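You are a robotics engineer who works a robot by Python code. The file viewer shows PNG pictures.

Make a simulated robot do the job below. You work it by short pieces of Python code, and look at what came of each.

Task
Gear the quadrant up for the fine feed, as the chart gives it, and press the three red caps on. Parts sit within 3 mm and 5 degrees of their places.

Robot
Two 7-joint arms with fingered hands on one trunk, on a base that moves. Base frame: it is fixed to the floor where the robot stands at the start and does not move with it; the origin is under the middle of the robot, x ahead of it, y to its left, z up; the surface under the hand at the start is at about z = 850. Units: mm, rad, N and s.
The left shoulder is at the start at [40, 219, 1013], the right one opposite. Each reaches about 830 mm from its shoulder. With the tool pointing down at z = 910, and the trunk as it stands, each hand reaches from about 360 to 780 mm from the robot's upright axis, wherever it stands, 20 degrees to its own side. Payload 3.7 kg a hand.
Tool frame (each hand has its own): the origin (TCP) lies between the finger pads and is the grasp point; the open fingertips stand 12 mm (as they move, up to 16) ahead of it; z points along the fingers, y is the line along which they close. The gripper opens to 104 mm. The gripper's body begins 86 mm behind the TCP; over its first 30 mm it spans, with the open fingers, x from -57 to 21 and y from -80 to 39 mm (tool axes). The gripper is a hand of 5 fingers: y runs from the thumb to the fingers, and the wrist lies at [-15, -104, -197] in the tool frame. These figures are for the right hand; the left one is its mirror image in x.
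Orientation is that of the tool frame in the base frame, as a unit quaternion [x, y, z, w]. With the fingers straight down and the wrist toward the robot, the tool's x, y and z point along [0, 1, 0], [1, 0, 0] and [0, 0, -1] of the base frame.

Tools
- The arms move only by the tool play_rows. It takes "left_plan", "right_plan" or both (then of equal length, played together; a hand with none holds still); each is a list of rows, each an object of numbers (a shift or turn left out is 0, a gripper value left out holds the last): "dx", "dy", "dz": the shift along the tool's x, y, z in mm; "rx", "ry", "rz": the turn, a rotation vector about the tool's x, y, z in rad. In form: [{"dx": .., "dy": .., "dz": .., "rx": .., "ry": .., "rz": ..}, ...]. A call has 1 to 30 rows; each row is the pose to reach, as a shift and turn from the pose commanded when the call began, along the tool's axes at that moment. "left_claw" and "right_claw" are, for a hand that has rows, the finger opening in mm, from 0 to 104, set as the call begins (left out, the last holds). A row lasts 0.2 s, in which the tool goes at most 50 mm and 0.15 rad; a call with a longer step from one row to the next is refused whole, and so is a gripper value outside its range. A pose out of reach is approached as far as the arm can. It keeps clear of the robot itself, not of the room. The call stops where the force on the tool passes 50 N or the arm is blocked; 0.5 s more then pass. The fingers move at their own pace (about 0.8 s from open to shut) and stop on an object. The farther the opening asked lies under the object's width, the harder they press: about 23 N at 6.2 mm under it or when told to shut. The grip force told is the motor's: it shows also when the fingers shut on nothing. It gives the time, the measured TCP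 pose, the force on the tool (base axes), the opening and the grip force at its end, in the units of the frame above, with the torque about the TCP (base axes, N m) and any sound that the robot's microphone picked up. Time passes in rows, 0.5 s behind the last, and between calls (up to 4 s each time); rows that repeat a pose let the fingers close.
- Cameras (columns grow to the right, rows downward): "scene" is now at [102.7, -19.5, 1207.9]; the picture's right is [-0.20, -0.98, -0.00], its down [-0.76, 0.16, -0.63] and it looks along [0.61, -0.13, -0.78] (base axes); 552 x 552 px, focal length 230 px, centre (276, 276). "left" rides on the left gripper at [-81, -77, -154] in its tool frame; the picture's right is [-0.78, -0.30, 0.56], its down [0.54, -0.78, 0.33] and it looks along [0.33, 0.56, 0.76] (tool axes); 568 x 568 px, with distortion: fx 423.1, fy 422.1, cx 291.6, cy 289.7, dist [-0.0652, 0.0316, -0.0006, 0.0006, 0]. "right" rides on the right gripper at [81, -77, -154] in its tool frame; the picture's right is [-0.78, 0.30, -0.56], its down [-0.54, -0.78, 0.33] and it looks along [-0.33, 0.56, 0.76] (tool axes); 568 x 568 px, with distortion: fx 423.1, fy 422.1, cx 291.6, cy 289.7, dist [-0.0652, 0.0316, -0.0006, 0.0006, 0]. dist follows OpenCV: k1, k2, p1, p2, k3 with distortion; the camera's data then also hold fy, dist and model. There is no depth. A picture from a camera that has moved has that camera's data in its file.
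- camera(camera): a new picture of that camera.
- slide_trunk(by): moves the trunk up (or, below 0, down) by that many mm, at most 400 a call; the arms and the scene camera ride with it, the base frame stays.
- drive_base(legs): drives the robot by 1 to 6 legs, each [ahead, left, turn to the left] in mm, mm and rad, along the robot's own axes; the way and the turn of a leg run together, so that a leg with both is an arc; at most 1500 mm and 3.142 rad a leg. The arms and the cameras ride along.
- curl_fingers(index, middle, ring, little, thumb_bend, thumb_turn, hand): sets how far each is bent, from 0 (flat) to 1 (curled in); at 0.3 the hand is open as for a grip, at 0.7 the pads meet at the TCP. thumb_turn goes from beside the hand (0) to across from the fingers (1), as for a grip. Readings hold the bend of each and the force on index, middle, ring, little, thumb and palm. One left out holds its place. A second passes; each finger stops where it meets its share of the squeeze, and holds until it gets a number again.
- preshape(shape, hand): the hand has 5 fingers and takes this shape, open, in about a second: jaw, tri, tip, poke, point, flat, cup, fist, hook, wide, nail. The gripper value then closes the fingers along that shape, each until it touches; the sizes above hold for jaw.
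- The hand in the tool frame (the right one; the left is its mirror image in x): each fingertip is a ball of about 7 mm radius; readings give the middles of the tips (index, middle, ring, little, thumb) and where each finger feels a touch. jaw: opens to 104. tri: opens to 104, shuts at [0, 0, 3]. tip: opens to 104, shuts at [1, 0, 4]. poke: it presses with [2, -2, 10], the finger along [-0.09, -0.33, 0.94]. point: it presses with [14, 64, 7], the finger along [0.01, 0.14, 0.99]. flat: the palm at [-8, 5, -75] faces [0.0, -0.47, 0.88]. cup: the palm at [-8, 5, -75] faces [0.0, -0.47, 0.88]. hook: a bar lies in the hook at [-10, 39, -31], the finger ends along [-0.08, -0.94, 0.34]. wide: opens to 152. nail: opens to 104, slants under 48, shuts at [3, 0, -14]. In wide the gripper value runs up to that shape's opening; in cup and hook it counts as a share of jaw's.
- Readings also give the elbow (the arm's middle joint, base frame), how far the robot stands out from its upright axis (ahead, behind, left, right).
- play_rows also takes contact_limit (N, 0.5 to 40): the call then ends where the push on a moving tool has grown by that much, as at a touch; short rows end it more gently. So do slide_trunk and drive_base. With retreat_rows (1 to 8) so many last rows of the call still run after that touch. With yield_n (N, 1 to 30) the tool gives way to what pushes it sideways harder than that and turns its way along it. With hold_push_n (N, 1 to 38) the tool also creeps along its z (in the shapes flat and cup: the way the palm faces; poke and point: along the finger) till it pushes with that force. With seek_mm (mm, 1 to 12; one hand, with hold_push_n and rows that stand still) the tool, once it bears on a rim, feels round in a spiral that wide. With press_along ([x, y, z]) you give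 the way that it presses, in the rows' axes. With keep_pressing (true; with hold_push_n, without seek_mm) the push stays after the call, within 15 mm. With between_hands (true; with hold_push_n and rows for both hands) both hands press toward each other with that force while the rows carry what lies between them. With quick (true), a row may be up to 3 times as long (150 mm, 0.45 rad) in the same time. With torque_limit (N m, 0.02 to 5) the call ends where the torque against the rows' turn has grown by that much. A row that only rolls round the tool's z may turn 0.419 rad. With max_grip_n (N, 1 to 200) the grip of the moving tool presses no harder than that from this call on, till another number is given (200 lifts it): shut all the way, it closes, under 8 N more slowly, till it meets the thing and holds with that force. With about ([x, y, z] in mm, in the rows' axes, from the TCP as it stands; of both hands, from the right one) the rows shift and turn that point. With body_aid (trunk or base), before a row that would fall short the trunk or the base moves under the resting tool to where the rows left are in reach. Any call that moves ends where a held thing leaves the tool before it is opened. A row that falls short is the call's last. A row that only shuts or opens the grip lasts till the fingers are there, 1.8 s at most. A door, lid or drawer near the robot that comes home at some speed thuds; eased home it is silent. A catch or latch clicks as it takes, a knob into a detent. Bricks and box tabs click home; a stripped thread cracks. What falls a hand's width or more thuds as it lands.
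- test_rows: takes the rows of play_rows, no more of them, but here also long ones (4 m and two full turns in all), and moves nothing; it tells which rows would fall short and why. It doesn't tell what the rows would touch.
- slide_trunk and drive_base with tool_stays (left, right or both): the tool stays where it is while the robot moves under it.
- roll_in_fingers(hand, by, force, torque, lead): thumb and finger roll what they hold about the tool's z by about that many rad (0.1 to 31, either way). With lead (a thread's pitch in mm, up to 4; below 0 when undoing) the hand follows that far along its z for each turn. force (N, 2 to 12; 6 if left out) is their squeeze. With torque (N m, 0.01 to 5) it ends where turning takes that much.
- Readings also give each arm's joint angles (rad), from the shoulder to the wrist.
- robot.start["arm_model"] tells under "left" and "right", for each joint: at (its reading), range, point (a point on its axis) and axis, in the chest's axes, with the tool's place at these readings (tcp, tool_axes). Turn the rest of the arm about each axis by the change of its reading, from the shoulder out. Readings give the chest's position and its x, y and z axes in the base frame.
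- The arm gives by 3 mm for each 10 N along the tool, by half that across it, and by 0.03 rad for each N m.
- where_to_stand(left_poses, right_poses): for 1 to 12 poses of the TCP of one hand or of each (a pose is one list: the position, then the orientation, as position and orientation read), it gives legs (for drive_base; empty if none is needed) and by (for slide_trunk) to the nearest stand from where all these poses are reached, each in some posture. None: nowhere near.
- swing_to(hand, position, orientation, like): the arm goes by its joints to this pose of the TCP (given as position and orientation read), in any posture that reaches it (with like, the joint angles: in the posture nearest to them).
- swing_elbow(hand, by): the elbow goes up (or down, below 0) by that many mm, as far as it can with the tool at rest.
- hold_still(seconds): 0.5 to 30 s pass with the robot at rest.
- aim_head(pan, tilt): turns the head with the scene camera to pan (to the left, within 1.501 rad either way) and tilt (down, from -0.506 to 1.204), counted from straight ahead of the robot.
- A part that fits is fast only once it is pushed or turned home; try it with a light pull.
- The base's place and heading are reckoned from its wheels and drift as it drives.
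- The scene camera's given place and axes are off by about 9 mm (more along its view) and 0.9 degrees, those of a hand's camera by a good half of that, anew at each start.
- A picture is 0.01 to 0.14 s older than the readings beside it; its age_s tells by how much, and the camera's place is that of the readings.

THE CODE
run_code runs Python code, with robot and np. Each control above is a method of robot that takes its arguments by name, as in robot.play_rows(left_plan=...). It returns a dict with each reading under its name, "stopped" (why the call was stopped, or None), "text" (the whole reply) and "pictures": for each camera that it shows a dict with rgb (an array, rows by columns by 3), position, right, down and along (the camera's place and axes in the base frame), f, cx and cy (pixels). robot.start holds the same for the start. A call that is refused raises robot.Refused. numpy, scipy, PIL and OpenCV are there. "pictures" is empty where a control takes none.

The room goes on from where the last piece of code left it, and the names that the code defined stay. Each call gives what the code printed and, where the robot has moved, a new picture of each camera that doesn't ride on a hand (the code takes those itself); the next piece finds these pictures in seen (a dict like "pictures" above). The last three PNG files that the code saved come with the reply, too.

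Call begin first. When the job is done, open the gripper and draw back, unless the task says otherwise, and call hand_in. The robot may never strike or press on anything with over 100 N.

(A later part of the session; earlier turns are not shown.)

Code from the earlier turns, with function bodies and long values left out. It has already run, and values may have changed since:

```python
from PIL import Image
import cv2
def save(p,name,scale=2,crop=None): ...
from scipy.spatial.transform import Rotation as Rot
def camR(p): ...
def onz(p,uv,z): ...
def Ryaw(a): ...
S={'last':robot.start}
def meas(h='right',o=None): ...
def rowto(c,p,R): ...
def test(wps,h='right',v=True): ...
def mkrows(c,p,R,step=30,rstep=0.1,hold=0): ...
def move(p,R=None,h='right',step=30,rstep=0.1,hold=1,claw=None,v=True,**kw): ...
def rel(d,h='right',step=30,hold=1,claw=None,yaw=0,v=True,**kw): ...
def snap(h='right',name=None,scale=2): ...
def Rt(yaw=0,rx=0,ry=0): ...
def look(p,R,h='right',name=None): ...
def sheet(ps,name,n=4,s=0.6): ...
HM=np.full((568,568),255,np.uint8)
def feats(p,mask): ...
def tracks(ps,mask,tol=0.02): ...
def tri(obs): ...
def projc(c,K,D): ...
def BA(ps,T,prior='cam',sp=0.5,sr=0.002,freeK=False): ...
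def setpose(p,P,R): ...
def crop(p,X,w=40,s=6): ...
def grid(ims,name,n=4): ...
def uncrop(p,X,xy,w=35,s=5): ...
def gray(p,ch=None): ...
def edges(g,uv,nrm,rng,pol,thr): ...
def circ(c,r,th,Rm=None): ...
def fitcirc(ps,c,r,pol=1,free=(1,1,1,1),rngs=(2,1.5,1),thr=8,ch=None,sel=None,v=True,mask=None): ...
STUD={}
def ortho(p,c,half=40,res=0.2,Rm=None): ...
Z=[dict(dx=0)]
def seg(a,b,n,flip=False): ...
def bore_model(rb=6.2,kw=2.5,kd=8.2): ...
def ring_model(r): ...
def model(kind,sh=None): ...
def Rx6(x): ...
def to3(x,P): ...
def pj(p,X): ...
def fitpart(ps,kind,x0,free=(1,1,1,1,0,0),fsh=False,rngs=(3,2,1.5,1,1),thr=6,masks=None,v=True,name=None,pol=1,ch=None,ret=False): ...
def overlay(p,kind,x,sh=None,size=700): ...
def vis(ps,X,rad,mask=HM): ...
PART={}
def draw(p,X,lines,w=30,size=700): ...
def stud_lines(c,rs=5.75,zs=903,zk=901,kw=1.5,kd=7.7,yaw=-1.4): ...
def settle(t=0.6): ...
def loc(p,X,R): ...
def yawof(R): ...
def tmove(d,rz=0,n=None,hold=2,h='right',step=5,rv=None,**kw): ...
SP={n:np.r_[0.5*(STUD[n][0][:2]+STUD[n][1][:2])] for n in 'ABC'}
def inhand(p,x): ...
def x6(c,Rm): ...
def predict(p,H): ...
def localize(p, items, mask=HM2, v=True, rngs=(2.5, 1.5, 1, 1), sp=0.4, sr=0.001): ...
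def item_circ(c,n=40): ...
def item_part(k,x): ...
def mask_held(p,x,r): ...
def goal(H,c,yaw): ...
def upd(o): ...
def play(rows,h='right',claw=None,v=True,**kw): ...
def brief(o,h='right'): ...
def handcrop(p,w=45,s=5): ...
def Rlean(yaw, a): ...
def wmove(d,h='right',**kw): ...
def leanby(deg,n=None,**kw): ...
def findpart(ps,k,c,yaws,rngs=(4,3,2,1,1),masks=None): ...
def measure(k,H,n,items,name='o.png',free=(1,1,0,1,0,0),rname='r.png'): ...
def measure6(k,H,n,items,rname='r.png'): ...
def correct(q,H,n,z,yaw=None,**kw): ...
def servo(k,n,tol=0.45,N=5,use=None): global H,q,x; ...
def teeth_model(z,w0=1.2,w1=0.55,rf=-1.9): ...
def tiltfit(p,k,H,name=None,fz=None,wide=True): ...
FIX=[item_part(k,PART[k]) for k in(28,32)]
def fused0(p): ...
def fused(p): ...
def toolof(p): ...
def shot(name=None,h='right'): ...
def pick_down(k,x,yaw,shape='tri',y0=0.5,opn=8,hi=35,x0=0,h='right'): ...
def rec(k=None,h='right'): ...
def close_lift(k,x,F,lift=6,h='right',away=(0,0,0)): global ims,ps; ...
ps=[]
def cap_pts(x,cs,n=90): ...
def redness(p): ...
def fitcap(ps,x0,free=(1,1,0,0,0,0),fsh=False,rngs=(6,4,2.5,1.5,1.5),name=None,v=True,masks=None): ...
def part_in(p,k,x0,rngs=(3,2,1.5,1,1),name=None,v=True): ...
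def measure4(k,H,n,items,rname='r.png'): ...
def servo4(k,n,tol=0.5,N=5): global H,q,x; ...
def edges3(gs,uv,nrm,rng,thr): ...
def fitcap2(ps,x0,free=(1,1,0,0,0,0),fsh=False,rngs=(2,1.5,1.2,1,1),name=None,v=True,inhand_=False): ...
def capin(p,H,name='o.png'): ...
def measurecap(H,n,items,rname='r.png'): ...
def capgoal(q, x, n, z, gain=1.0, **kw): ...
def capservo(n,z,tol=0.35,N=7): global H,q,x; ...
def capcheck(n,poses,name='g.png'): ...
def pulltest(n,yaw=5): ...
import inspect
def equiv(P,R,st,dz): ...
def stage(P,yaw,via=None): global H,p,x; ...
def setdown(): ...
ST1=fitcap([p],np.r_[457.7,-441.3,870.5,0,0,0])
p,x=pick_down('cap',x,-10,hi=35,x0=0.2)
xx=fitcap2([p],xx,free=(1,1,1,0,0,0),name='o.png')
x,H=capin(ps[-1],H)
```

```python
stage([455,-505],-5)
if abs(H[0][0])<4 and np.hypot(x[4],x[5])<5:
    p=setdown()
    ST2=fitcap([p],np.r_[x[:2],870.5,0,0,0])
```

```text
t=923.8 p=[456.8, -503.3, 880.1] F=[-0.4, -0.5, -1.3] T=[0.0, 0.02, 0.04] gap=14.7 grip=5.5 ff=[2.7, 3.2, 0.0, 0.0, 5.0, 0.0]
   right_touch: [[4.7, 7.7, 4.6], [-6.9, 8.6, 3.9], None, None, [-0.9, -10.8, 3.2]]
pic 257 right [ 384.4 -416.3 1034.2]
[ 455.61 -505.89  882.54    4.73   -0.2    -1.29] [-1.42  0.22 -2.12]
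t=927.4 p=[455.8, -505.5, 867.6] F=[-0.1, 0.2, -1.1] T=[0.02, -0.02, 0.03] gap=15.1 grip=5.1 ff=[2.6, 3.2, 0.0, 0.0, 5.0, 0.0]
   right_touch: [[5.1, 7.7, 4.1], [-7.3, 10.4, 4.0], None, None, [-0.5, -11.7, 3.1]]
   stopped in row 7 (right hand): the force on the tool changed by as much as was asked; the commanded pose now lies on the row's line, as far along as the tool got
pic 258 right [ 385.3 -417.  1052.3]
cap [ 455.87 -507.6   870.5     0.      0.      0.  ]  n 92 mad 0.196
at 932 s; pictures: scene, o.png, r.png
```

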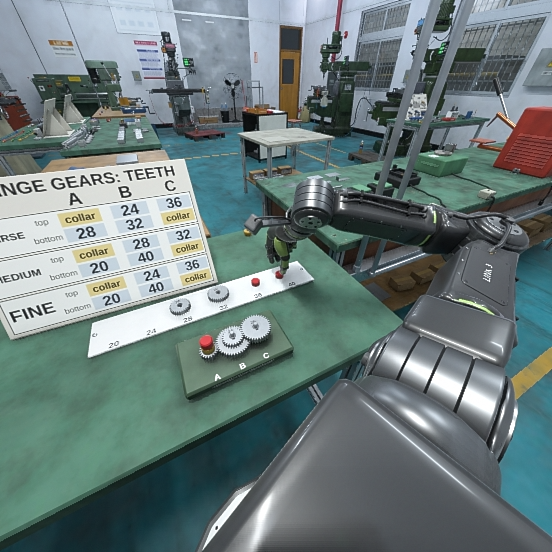

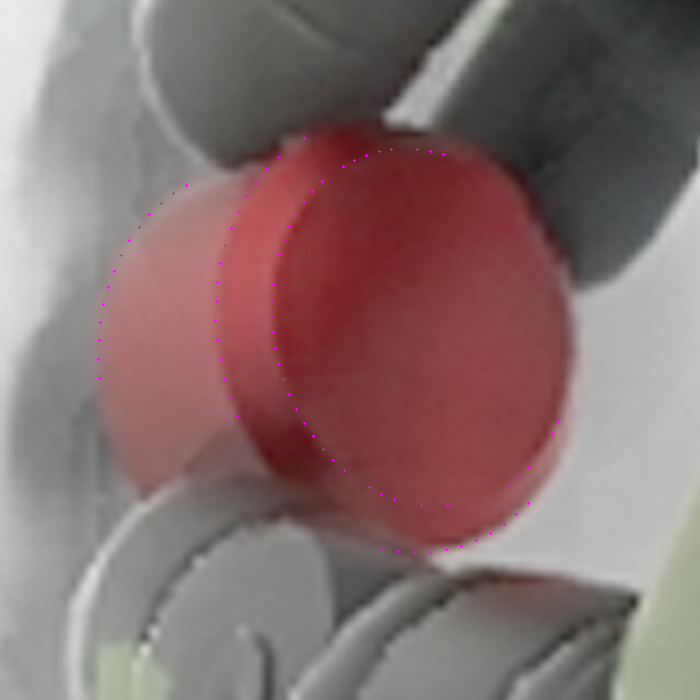

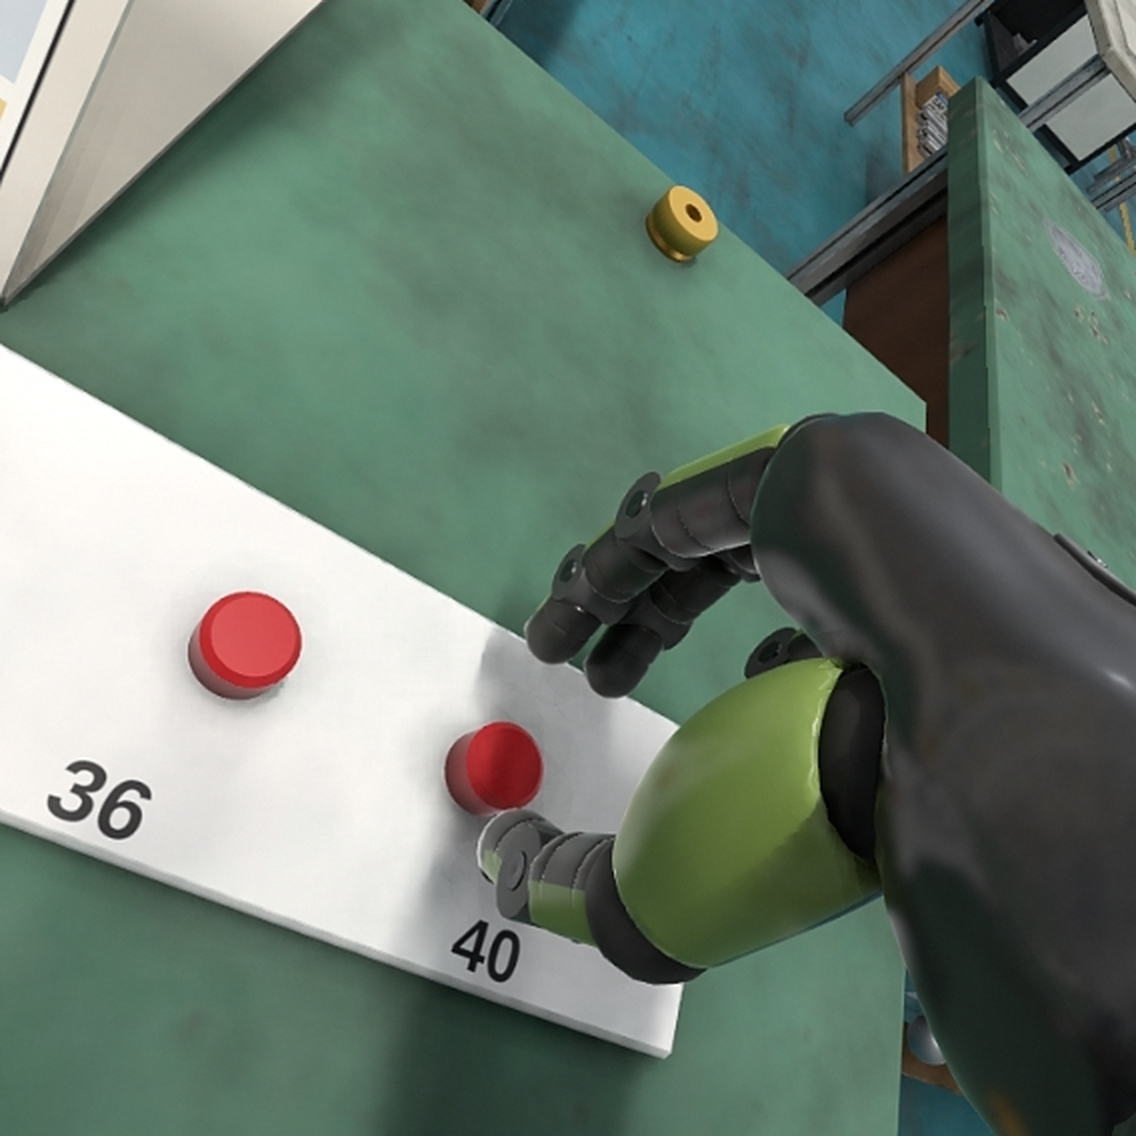

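```python
move([450,-505,980],Ryaw(0),v=False)
o=move([438,-498,1118],Ryaw(17.8));print(o['right_joint angles'],o['right_elbow'])
bx,by,hd=o['robot x, y, heading']
o=upd(robot.drive_base(legs=[[0,0,-hd],[-102-bx,0,0]]));brief(o);print(o['robot x, y, heading'])
bx,by,hd=o['robot x, y, heading']
o=upd(robot.drive_base(legs=[[-102-bx,0.4-by,0]]));brief(o);print(o['robot x, y, heading'],o['left_position'],o['chest position'])
o=upd(robot.slide_trunk(by=float(955-o['chest position'][2])));brief(o);print(o['robot x, y, heading'],o['left_position'],o['chest position'],o['right_joint angles'])
upd(robot.aim_head(pan=-0.4,tilt=0.85))
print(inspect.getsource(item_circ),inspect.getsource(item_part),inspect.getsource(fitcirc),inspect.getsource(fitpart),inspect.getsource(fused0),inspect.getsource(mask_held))
print(STUD,PART,SP)
```

```text
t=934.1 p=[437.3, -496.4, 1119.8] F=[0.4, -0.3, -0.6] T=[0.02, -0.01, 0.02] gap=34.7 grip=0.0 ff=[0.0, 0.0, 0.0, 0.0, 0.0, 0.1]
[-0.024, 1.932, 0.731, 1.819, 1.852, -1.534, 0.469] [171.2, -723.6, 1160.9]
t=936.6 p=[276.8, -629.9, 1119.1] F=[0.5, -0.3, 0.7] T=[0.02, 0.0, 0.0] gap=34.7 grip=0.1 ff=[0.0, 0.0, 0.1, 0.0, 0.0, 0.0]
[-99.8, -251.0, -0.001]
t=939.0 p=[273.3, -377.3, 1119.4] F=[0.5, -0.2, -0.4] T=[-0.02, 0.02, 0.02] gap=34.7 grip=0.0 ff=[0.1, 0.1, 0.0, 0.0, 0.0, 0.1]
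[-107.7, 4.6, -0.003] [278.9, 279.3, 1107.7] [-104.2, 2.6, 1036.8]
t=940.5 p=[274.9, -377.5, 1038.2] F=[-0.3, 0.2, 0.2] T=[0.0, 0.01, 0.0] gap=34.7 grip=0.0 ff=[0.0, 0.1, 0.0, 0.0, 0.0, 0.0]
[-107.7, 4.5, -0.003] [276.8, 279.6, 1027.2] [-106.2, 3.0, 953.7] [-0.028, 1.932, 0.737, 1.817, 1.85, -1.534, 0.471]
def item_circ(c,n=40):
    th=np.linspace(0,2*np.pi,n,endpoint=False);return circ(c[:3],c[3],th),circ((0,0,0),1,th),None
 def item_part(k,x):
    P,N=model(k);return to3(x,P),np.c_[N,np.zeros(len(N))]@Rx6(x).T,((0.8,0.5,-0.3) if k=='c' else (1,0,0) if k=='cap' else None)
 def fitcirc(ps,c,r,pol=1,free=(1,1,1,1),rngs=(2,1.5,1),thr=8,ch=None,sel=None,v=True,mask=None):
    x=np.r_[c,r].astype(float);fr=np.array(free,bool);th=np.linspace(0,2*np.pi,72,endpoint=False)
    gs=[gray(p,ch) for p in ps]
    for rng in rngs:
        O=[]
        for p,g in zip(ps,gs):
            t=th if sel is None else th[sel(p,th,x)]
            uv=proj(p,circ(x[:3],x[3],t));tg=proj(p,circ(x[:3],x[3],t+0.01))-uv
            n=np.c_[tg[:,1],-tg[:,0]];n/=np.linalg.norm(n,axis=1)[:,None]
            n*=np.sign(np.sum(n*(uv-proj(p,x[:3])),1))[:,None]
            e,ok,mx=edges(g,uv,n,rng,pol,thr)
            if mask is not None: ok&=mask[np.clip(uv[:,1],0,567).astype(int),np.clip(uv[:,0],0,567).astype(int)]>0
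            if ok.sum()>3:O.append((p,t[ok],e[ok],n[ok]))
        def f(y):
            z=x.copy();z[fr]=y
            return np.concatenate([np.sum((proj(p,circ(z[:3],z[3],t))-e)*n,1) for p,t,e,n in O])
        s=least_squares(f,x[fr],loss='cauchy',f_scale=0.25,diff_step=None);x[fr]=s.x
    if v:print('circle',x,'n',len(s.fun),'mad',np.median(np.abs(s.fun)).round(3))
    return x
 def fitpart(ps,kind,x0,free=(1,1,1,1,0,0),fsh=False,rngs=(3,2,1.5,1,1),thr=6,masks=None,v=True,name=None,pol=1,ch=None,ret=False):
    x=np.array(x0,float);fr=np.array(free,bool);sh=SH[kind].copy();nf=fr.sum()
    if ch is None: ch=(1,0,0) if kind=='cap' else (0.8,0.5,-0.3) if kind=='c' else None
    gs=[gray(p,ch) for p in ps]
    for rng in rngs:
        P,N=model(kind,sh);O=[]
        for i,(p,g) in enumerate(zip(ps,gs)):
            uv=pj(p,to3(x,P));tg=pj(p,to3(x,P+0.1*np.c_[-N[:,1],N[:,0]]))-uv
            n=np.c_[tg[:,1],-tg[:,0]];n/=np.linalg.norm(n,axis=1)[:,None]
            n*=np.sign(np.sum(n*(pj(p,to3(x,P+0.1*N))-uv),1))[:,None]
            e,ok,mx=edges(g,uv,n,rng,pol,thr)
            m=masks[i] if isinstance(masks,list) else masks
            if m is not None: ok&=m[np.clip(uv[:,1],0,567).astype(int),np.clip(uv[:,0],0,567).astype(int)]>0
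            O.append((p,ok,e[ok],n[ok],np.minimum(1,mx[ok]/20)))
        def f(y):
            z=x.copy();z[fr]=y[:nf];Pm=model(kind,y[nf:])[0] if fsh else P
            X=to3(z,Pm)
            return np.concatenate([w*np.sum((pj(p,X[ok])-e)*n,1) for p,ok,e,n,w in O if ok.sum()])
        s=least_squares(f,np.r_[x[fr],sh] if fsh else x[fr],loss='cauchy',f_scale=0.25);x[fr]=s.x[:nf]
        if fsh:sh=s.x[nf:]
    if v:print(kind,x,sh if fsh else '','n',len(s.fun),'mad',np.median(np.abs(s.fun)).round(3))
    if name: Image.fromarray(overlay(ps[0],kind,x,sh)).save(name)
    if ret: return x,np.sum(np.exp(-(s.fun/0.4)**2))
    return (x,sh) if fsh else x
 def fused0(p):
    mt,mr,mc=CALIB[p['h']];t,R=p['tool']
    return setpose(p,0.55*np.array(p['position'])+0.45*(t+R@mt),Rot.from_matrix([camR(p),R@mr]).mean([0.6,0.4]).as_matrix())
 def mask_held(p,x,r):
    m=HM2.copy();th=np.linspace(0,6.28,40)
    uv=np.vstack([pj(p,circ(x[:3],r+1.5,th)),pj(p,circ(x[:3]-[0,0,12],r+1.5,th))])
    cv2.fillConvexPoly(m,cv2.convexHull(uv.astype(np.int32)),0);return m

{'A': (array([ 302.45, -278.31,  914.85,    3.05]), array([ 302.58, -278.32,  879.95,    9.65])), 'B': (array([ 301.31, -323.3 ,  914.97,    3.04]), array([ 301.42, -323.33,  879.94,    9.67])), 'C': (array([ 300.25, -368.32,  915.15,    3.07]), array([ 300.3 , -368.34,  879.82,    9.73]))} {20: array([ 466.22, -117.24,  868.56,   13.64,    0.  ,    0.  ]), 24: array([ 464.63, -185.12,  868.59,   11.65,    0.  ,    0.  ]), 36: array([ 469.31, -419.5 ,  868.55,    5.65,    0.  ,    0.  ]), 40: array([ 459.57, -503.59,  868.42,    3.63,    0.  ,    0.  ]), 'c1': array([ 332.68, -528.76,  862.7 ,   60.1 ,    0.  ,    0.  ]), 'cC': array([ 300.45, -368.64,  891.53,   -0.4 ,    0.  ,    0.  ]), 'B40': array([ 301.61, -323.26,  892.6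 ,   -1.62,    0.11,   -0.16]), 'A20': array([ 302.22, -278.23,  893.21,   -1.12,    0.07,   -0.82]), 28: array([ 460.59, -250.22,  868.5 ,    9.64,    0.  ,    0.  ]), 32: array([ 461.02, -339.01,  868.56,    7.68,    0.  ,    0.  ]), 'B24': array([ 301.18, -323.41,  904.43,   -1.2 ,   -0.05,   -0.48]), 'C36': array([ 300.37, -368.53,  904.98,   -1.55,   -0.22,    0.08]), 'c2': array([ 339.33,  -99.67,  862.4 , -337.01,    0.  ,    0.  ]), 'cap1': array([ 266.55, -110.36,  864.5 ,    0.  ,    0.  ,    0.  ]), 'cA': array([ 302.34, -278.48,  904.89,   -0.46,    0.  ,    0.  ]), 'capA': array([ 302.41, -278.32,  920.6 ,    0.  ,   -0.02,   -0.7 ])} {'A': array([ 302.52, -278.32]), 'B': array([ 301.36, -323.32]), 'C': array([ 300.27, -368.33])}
at 942 s; pictures: scene
```

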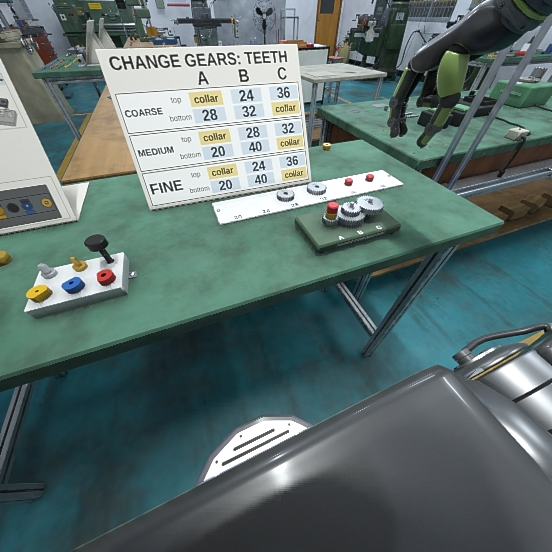

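```python
LP=[((310,-400,965),5),((330,-420,970),20),((290,-390,960),-15),((360,-390,975),0),((300,-370,955),5)]
pp=[fused(look(np.array(a,float),Ryaw(b))) for a,b in LP]
def ov(p,name):
    X=[item_circ(STUD[n][0])[0] for n in 'BC']+[item_part(24,PART['B24'])[0],item_part(36,PART['C36'])[0]]+[f[0] for f in FIX]
    im=cv2.resize(p['rgb'],None,fx=2,fy=2,interpolation=cv2.INTER_CUBIC).copy()
    for P in X:
        for u in pj(p,P)*2+0.5:
            if 0<=u[0]<1136 and 0<=u[1]<1136: cv2.circle(im,(int(round(u[0])),int(round(u[1]))),1,(255,0,255),-1)
    Image.fromarray(im).save(name)
ov(pp[0],'a.png');ov(pp[3],'b.png')
```

```text
pic 259 right [ 224.5 -327.8 1118.6]
pic 260 right [ 230.  -369.4 1122.9]
pic 261 right [ 234.1 -293.  1113.9]
pic 262 right [ 283.6 -309.  1128.9]
pic 263 right [ 215.5 -295.5 1109.1]
at 952 s; pictures: scene, a.png, b.png
```

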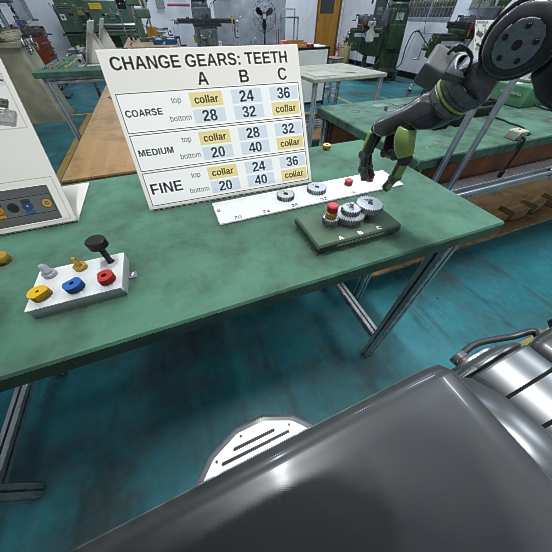

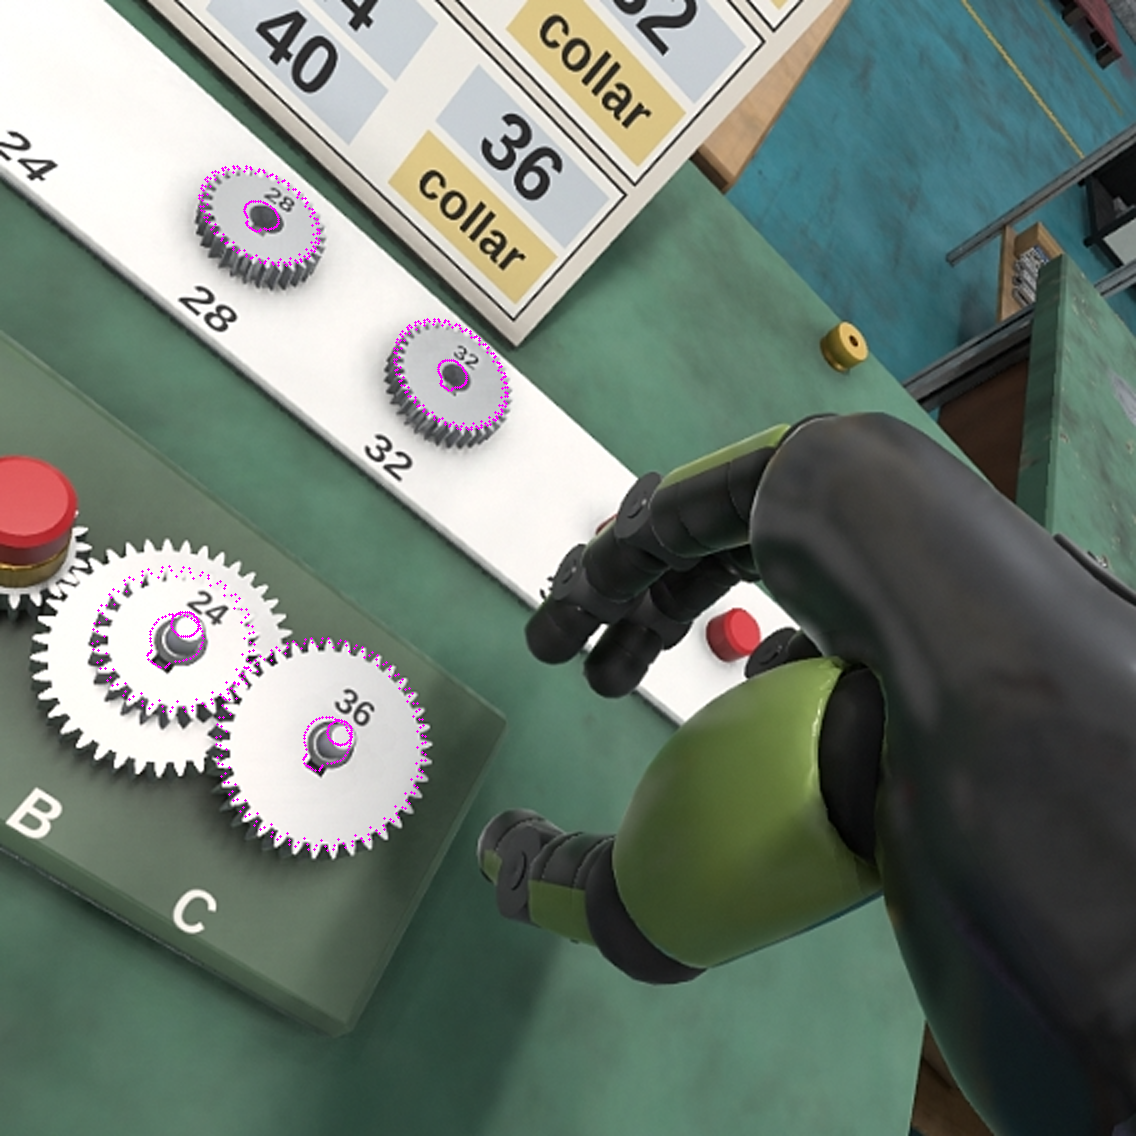

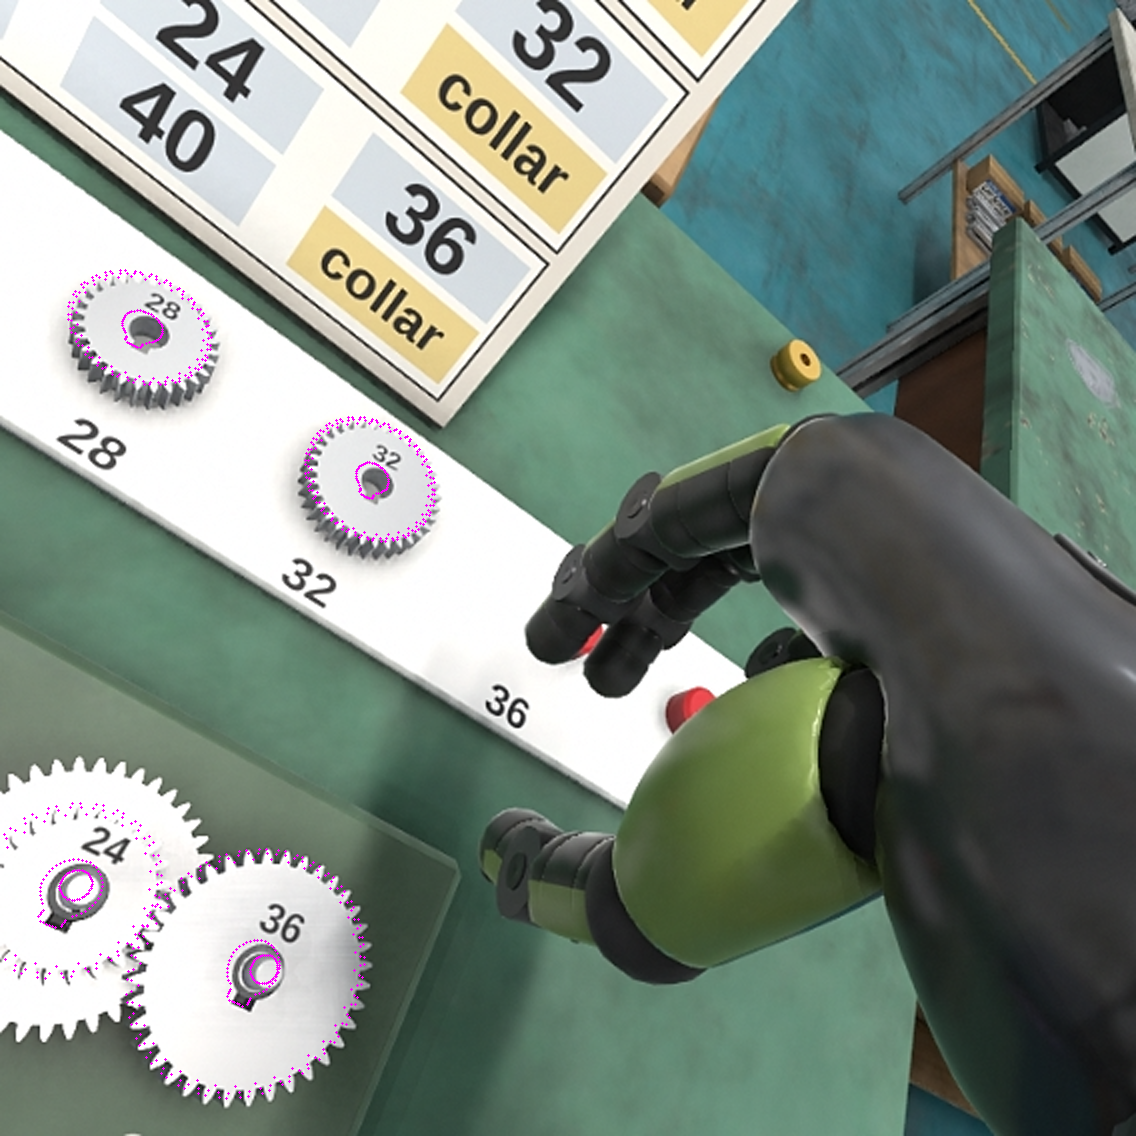

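```python
def mkitems(ns='BC'):
    return [item_circ(STUD[n][0]) for n in ns]+[item_part(24,PART['B24']),item_part(36,PART['C36'])]
items=mkitems()
D=[]
for p in pp:
    q=localize(p,items+FIX,HM,rngs=(3.5,2.5,2,1.5,1,1),sp=2,sr=0.001)
    P=np.array([300.8,-345,910.]);loc=camR(q).T@(P-q['position']);D.append(p['position']+camR(p)@loc-P)
D=np.array(D);print(D,D.mean(0))
```

```text
loc [ 0.4   1.04  0.17  0.4  -0.36 -0.66] n [40, 39, 140, 221, 148, 158] mad 0.1
loc [ 0.19  0.96 -0.21  0.46 -0.34 -0.85] n [40, 40, 124, 219, 144, 160] mad 0.101
loc [-0.48  1.58  0.18  0.45 -0.65 -0.54] n [40, 40, 161, 221, 149, 159] mad 0.1
loc [ 0.41  1.49  0.77  0.37 -0.51 -0.61] n [40, 40, 110, 227, 152, 163] mad 0.1
loc [ 0.31  0.69  1.32  0.35 -0.57 -0.77] n [40, 155, 192, 145, 156] mad 0.1
[[-0.35 -1.37 -0.13]
 [ 0.04 -1.19  0.25]
 [ 0.35 -2.24 -0.05]
 [-0.34 -1.73 -0.73]
 [-0.24 -1.18 -1.18]] [-0.11 -1.54 -0.37]
at 952 s; pictures: none, as the robot has not moved
```

```python
RV=[]
for p in pp:
    q=localize(p,items+FIX,HM,rngs=(3.5,2.5,2,1.5,1,1),sp=2,sr=0.002,v=False)
    RV.append(Rot.from_matrix(camR(q)@camR(p).T).as_rotvec())
RV=np.array(RV);print(RV*1000,RV.mean(0)*1000)
if 'fused_old' not in globals(): fused_old=fused
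PC=np.array([300.8,-345,910.]);DC=D.mean(0);RC=Rot.from_rotvec(RV.mean(0)).as_matrix()
def corr(q): return setpose(q,PC+RC@(np.array(q['position'])-PC-DC),RC@camR(q))
def fused(p): return corr(fused_old(p))
for p in pp: localize(corr(p),items+FIX,HM)
x0=ST1.copy()
p=fused(look(np.array([440,-440,925.]),Ryaw(-5)));save(p,'r.png',2)
X1=fitcap([p],ST1);X1=fitcap2([p],X1)
```

```text
[[-0.07  0.39  4.36]
 [-0.79  0.4   5.22]
 [ 2.16  0.36  4.51]
 [ 0.91  0.99  4.24]
 [ 0.58  1.46  5.02]] [0.56 0.72 4.67]
loc [ 0.2  -0.04 -0.26 -0.04  0.12 -0.  ] n [40, 39, 140, 221, 148, 158] mad 0.1
loc [-0.14 -0.15 -0.52 -0.07  0.09 -0.22] n [40, 40, 124, 219, 145, 160] mad 0.101
loc [-0.49  0.39 -0.27  0.04 -0.24  0.18] n [40, 40, 161, 221, 149, 159] mad 0.1
loc [ 0.25  0.12  0.33 -0.02 -0.03  0.08] n [40, 40, 110, 227, 152, 163] mad 0.1
loc [ 0.21 -0.4   0.68  0.01 -0.04 -0.12] n [40, 155, 192, 145, 156] mad 0.1
pic 264 right [ 369.7 -353.2 1080.6]
cap [ 460.94 -439.29  870.5     0.      0.      0.  ]  n 54 mad 0.265
cap2 [ 460.99 -439.36  870.5     0.      0.      0.  ]  n 68 mad 0.29
at 955 s; pictures: scene, r.png
```

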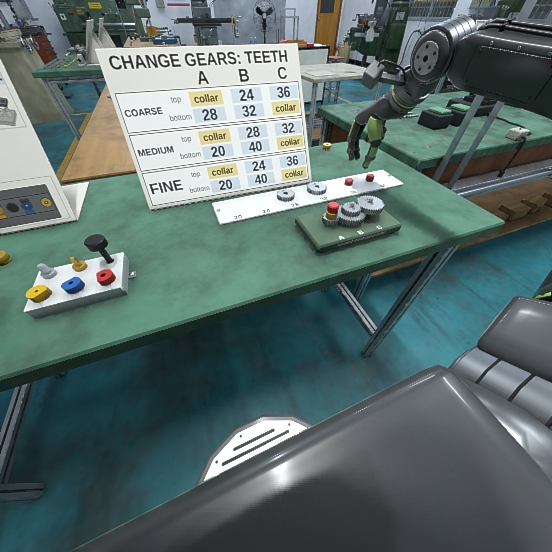

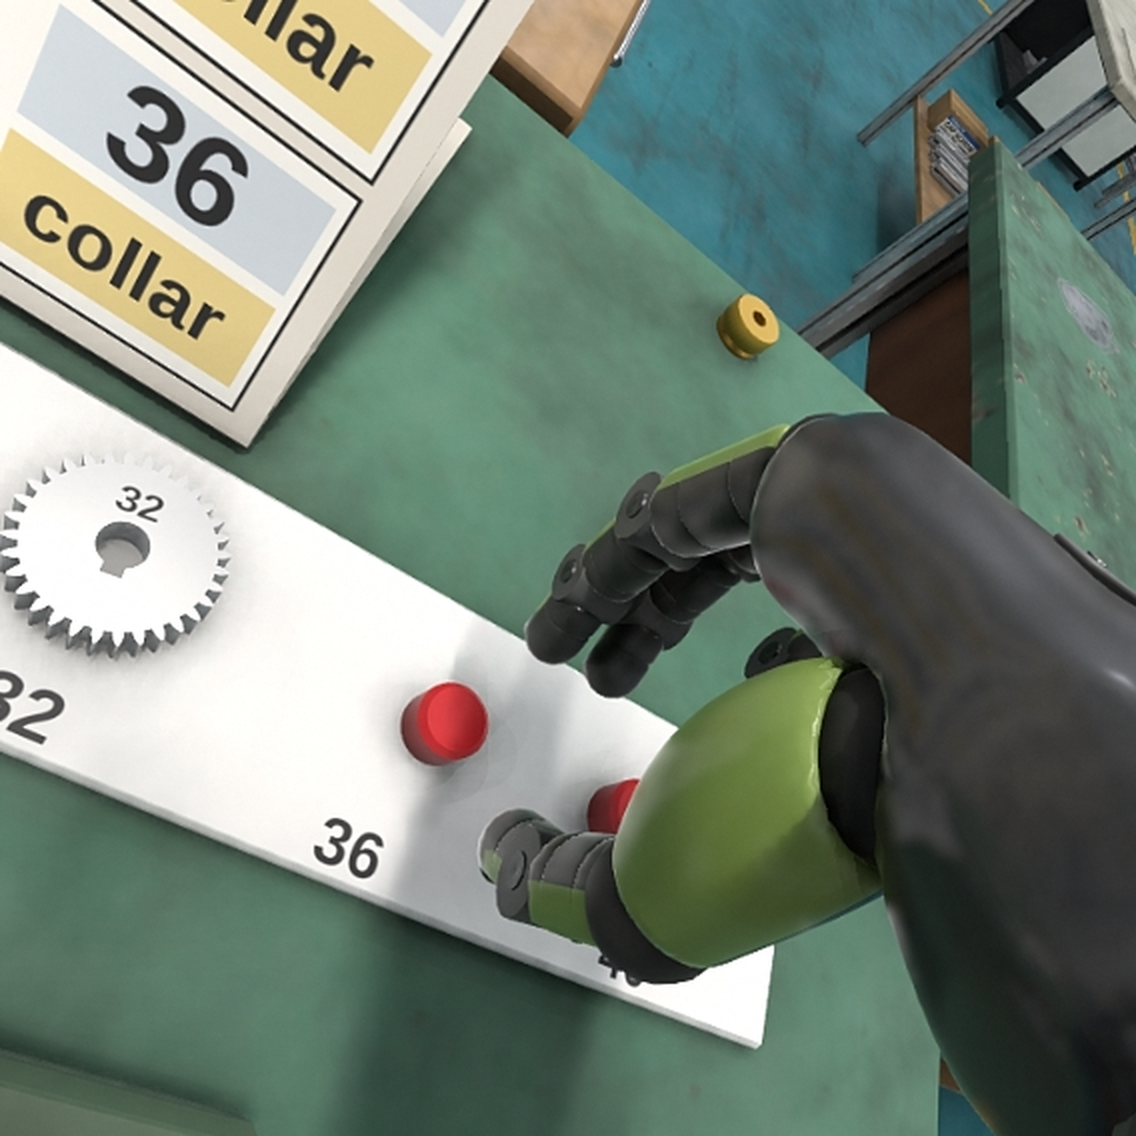

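```python
c=onz(p,np.array([451,719])/2,870.5);print(c)
X1=fitcap([p],np.r_[c,0,0,0]);X1=fitcap2([p],X1)
p,x=pick_down('cap',X1,-5,hi=35,x0=0.4)
print(S['last']['right_position'],S['last']['right_fingertips'],S['last']['right_joint angles'])
xx=fitcap([p],x,free=(1,1,1,0,0,0),rngs=(2,1.5,1.5));xx=fitcap2([p],xx,free=(1,1,1,0,0,0),name='o.png');print(inhand(p,xx)[0])
xx=fitcap2([p],x);print(inhand(p,xx)[0])
save(p,'r2.png',2)
```

```text
[ 455.99 -433.86  870.5 ]
cap [ 457.03 -435.39  870.5     0.      0.      0.  ]  n 97 mad 0.392
cap2 [ 456.91 -435.23  870.5     0.      0.      0.  ]  n 115 mad 0.099
pic 265 right [ 386.8 -345.7 1044.1]
cap [ 456.95 -435.38  870.5     0.      0.      0.  ]  n 90 mad 0.195
in tool [-3.18 -0.19 19.41]
pic 266 right [ 384.8 -350.2 1027.9]
in tool [0.01 1.53 3.42]
pic 267 right [ 386.8 -349.4 1027.2]
in tool [0.31 0.79 3.08]
t=964.5 p=[455.9, -437.6, 867.3] F=[0.4, 0.0, 0.5] T=[0.02, 0.0, -0.03] gap=31.1 grip=0.1 ff=[0.0, 0.0, 0.0, 0.0, 0.6, 0.0]
   right_touch: [None, None, None, None, [4.9, -25.5, 12.2]]
   stopped in row 10 (right hand): the force on the tool changed by as much as was asked; the commanded pose now lies on the row's line, as far along as the tool got
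pic 268 right [ 387.  -349.6 1022.8]
cap [ 456.91 -435.22  870.5     0.      0.      0.  ]  n 86 mad 0.198
in tool [ 0.6  -0.02 -2.18]
[456.4, -437.9, 867.4] [[8.2, 22.2, 3.6], [-9.2, 22.4, 3.2], [-25.2, -6.5, -55.1], [-37.0, -7.7, -61.7], [-0.1, -24.0, 3.2]] [-0.695, 2.133, 0.623, 1.429, 1.791, -0.873, 0.368]
cap [ 457.43 -435.84  869.19    0.      0.      0.  ]  n 88 mad 0.15
cap2 [ 456.78 -435.    870.85    0.      0.      0.  ]  n 122 mad 0.097
[ 0.82 -0.17 -2.53]
cap2 [ 456.91 -435.17  870.5     0.      0.      0.  ]  n 122 mad 0.1
[ 0.65 -0.03 -2.18]
at 965 s; pictures: scene, o.png, r2.png
```

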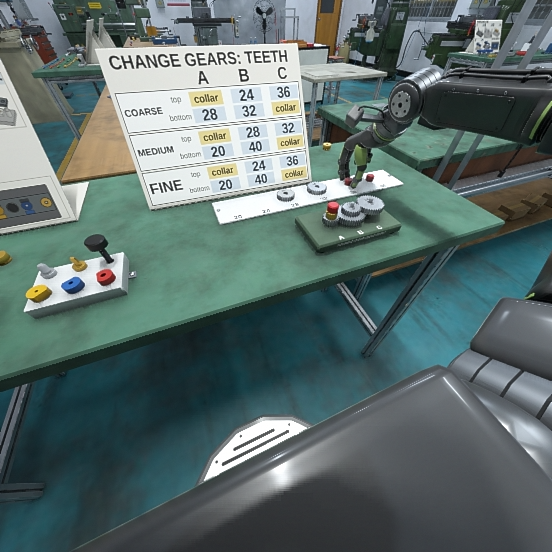

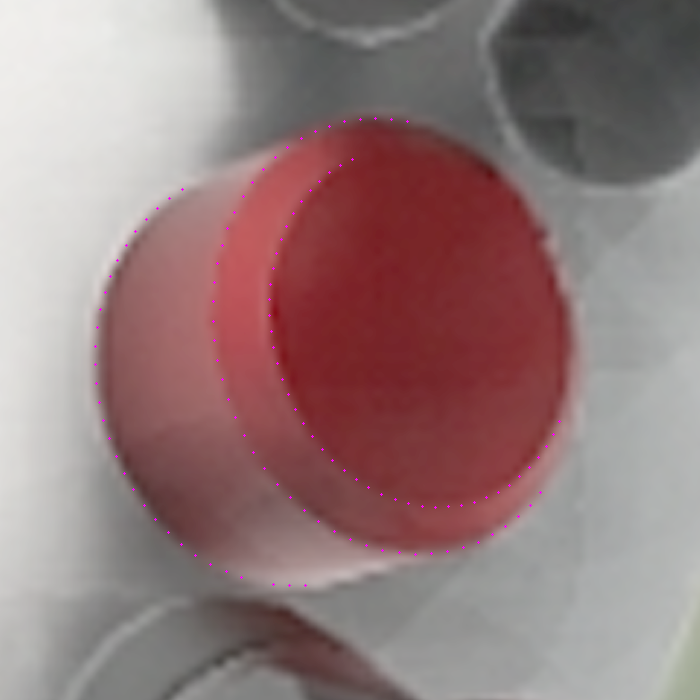

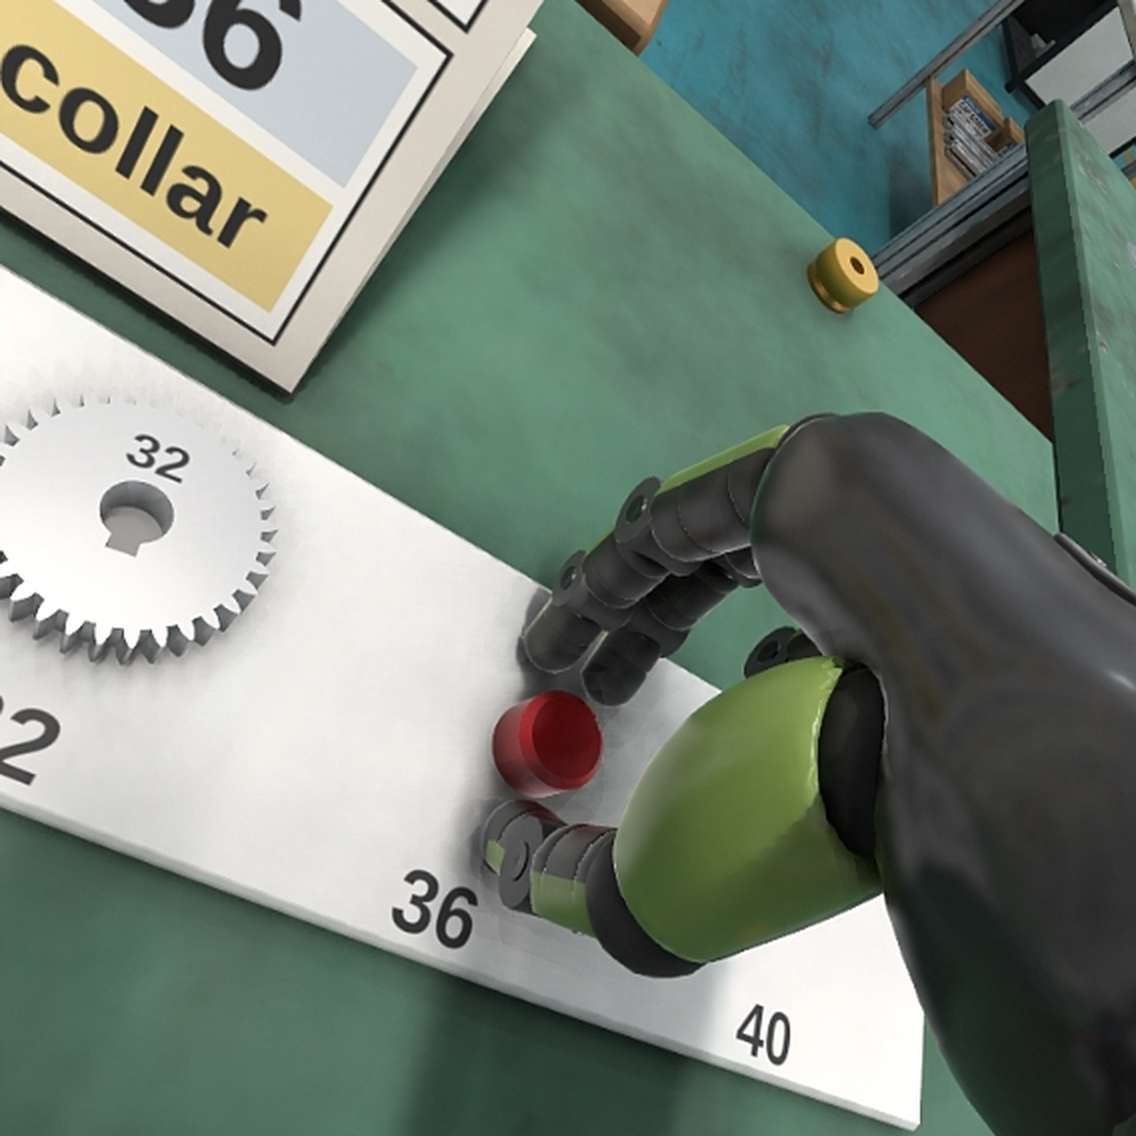

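```python
H=close_lift('cap',xx,5,6)
x,H=capin(ps[-1],H);print(x,H[0])
```

```text
t=968.1 p=[456.4, -437.7, 867.6] F=[-0.5, -0.03, 1.85] T=[-0.01, -0.05, -0.01] gap=15.4 grip=4.8 ff=[5.0, 1.9, 0.0, 0.1, 4.9, 0.0]
   right_touch: [[7.5, 10.6, 7.2], [-5.4, 8.6, 3.6], None, None, [1.3, -11.0, 2.9]]
pic 269 right [ 386.6 -349.3 1022.7]
    968.8 16.4 [4.1, 2.0, 0.1, 0.0, 6.8, 0.0] [[6.6, 10.1, 5.9], [-5.5, 9.5, 2.9], None, None, [0.6, -12.9, 5.2]] [0.16, 0.0, 2.13]
cap [ 457.24 -434.99  870.5     0.      0.      0.  ]  n 80 mad 0.43
closed [ 0.6   0.61 -2.25] [ 5.   -0.02 -0.02]
pic 270 right [ 387.3 -350.4 1028.8]
    970.2 16.4 [3.5, 1.9, 0.0, 0.1, 5.2, 0.0] [[7.4, 9.3, 4.1], [-5.4, 9.6, 3.0], None, None, [1.4, -11.3, 3.4]] [-0.26, -0.1, -0.56]
pic 271 right [ 387.3 -350.4 1028.8]
    972.8 16.9 [3.9, 1.9, 0.1, 0.1, 5.0, 0.1] [[6.6, 8.6, 4.0], [-6.7, 8.9, 3.5], None, None, [0.5, -11.4, 2.9]] [0.23, -0.3, 0.03]
lifted [ 0.8   0.37 -2.25] [ 5.   -0.02 -0.02]
lifted [ 0.71  0.06 -2.25] [ 5.   -0.02 -0.02]
[ 457.79 -435.83  876.26    0.04   -1.     -0.19] [ 0.72  0.06 -2.25]
at 973 s; pictures: scene, g.png, o.png
```

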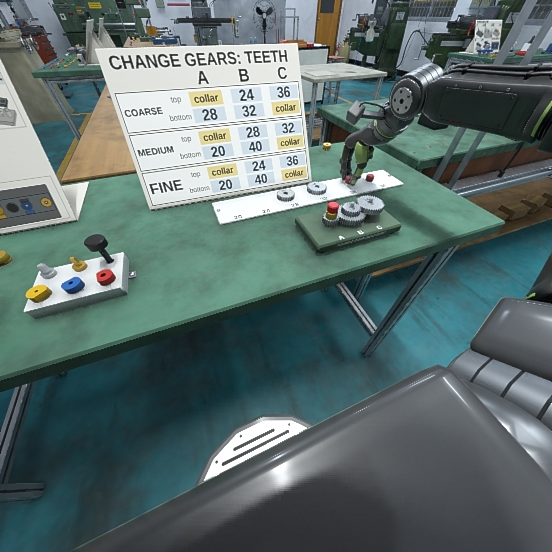

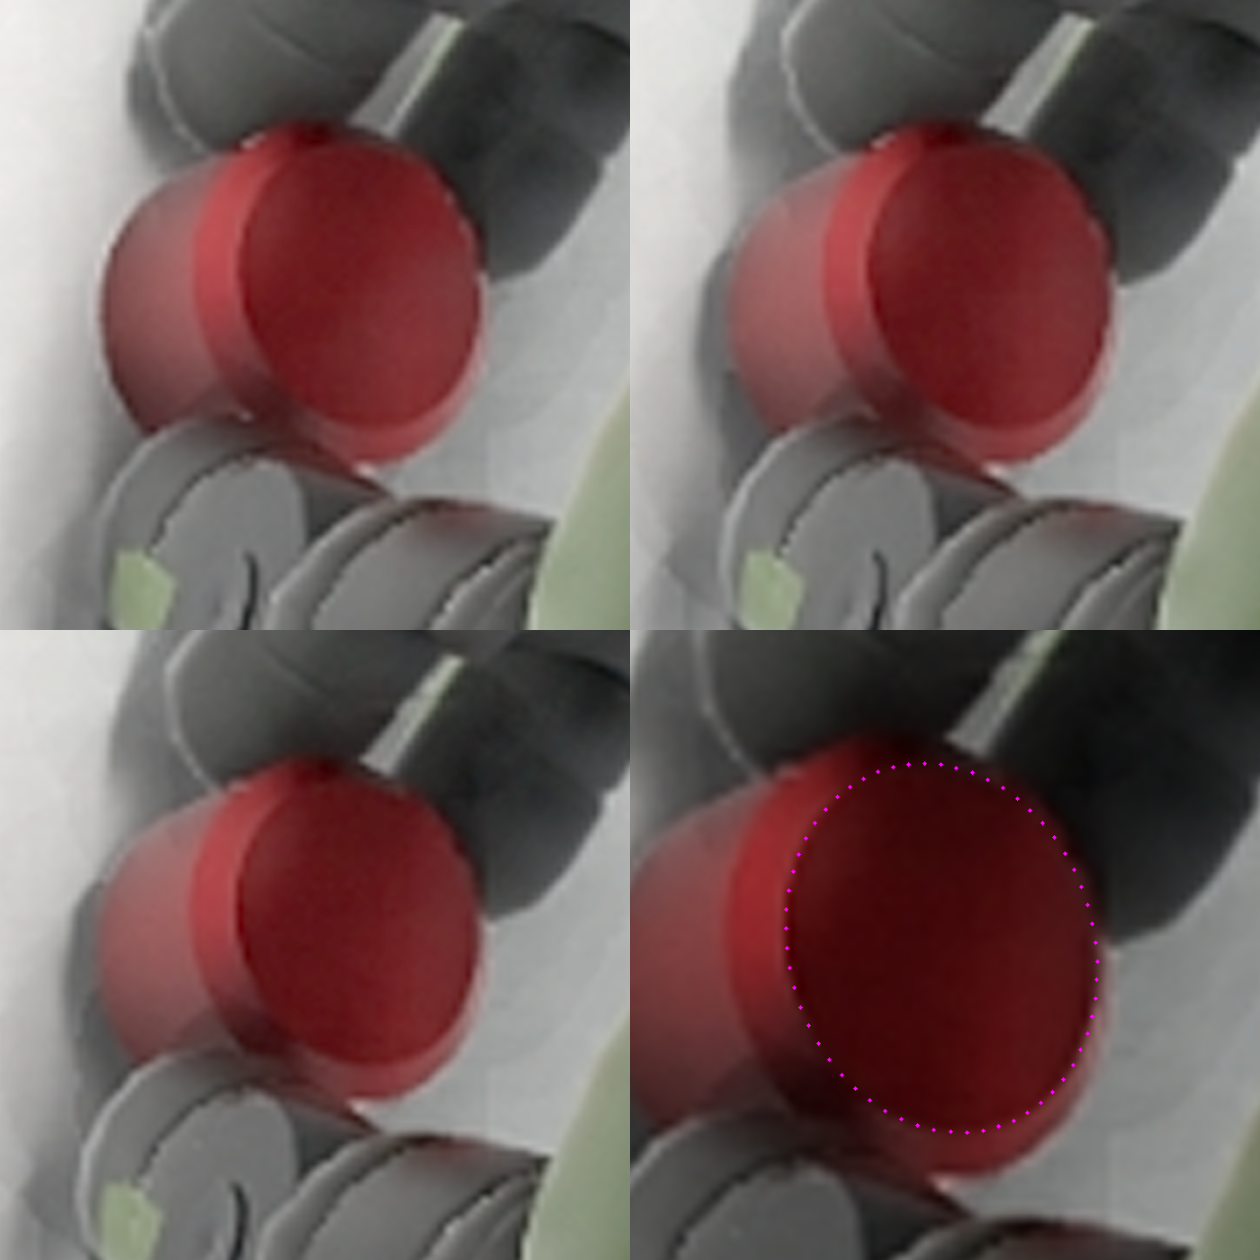

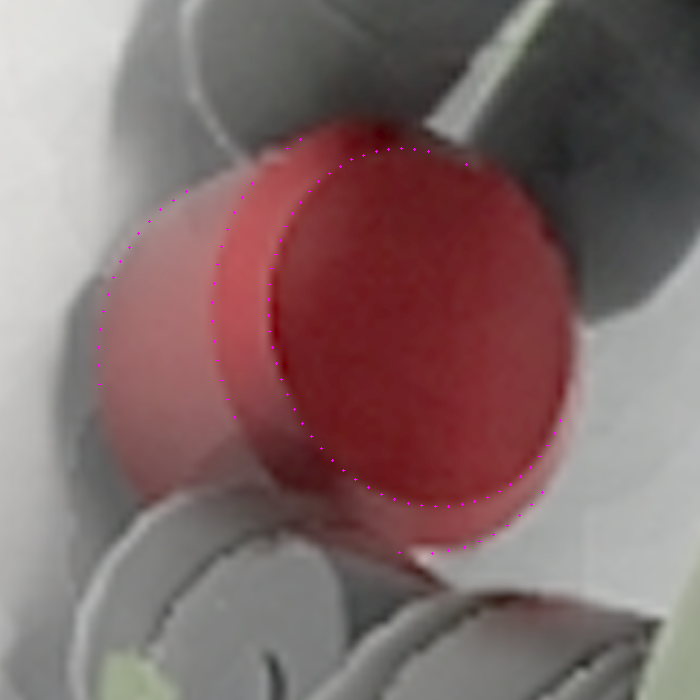

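```python
ims=[];ps=[]
for i in range(4):
    settle(1.5);rec('cap');x,H=capin(ps[-1],H);print(x[3:],H[0],S['last']['right_fingertips'])
grid(ims,'g.png',2)
```

```text
pic 272 right [ 387.3 -350.5 1028.8]
    974.9 14.0 [3.2, 1.6, 0.0, 0.0, 4.6, 0.1] [[6.9, 9.3, 4.3], [-4.7, 8.6, 4.2], None, None, [-0.4, -10.6, 3.1]] [0.37, -0.1, 0.29]
[ 0.04 -1.06  0.04] [ 0.88  0.17 -2.25] [[9.1, 12.8, 3.9], [-7.9, 14.0, 3.8], [-25.7, -4.8, -63.6], [-36.8, -6.9, -69.1], [0.0, -16.1, 3.6]]
pic 273 right [ 387.3 -350.4 1028.8]
    977.0 15.3 [3.5, 1.3, 0.0, 0.0, 4.8, 0.0] [[7.7, 8.5, 4.3], [-5.1, 8.8, 4.5], None, None, [1.5, -10.7, 3.1]] [0.25, 0.26, 0.25]
[ 0.04 -1.23  0.79] [ 1.15  0.26 -2.25] [[9.1, 12.8, 3.9], [-8.0, 14.0, 3.1], [-25.7, -4.8, -63.6], [-36.8, -6.9, -69.1], [0.8, -17.5, 2.9]]
pic 274 right [ 387.3 -350.5 1028.8]
    979.1 15.3 [3.5, 1.5, 0.0, 0.0, 4.7, 0.0] [[7.1, 8.9, 4.6], [-5.0, 8.6, 4.6], None, None, [1.1, -10.7, 3.1]] [-0.11, -0.04, -0.12]
[ 0.04 -1.21  0.87] [ 1.16  0.25 -2.25] [[9.1, 12.8, 3.9], [-8.0, 14.0, 3.1], [-25.7, -4.8, -63.6], [-36.8, -6.9, -69.1], [0.8, -17.5, 2.9]]
pic 275 right [ 387.3 -350.4 1028.8]
    981.2 15.3 [3.5, 1.4, 0.1, 0.0, 4.6, 0.0] [[6.8, 8.4, 4.6], [-5.0, 8.9, 3.1], None, None, [0.4, -11.2, 2.8]] [0.17, -0.33, 0.02]
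[ 0.04 -1.23  0.69] [ 1.14  0.26 -2.25] [[9.1, 12.8, 3.9], [-8.0, 14.0, 3.1], [-25.7, -4.8, -63.6], [-36.8, -6.9, -69.1], [0.8, -17.5, 2.9]]
at 981 s; pictures: scene, o.png, g.png
```

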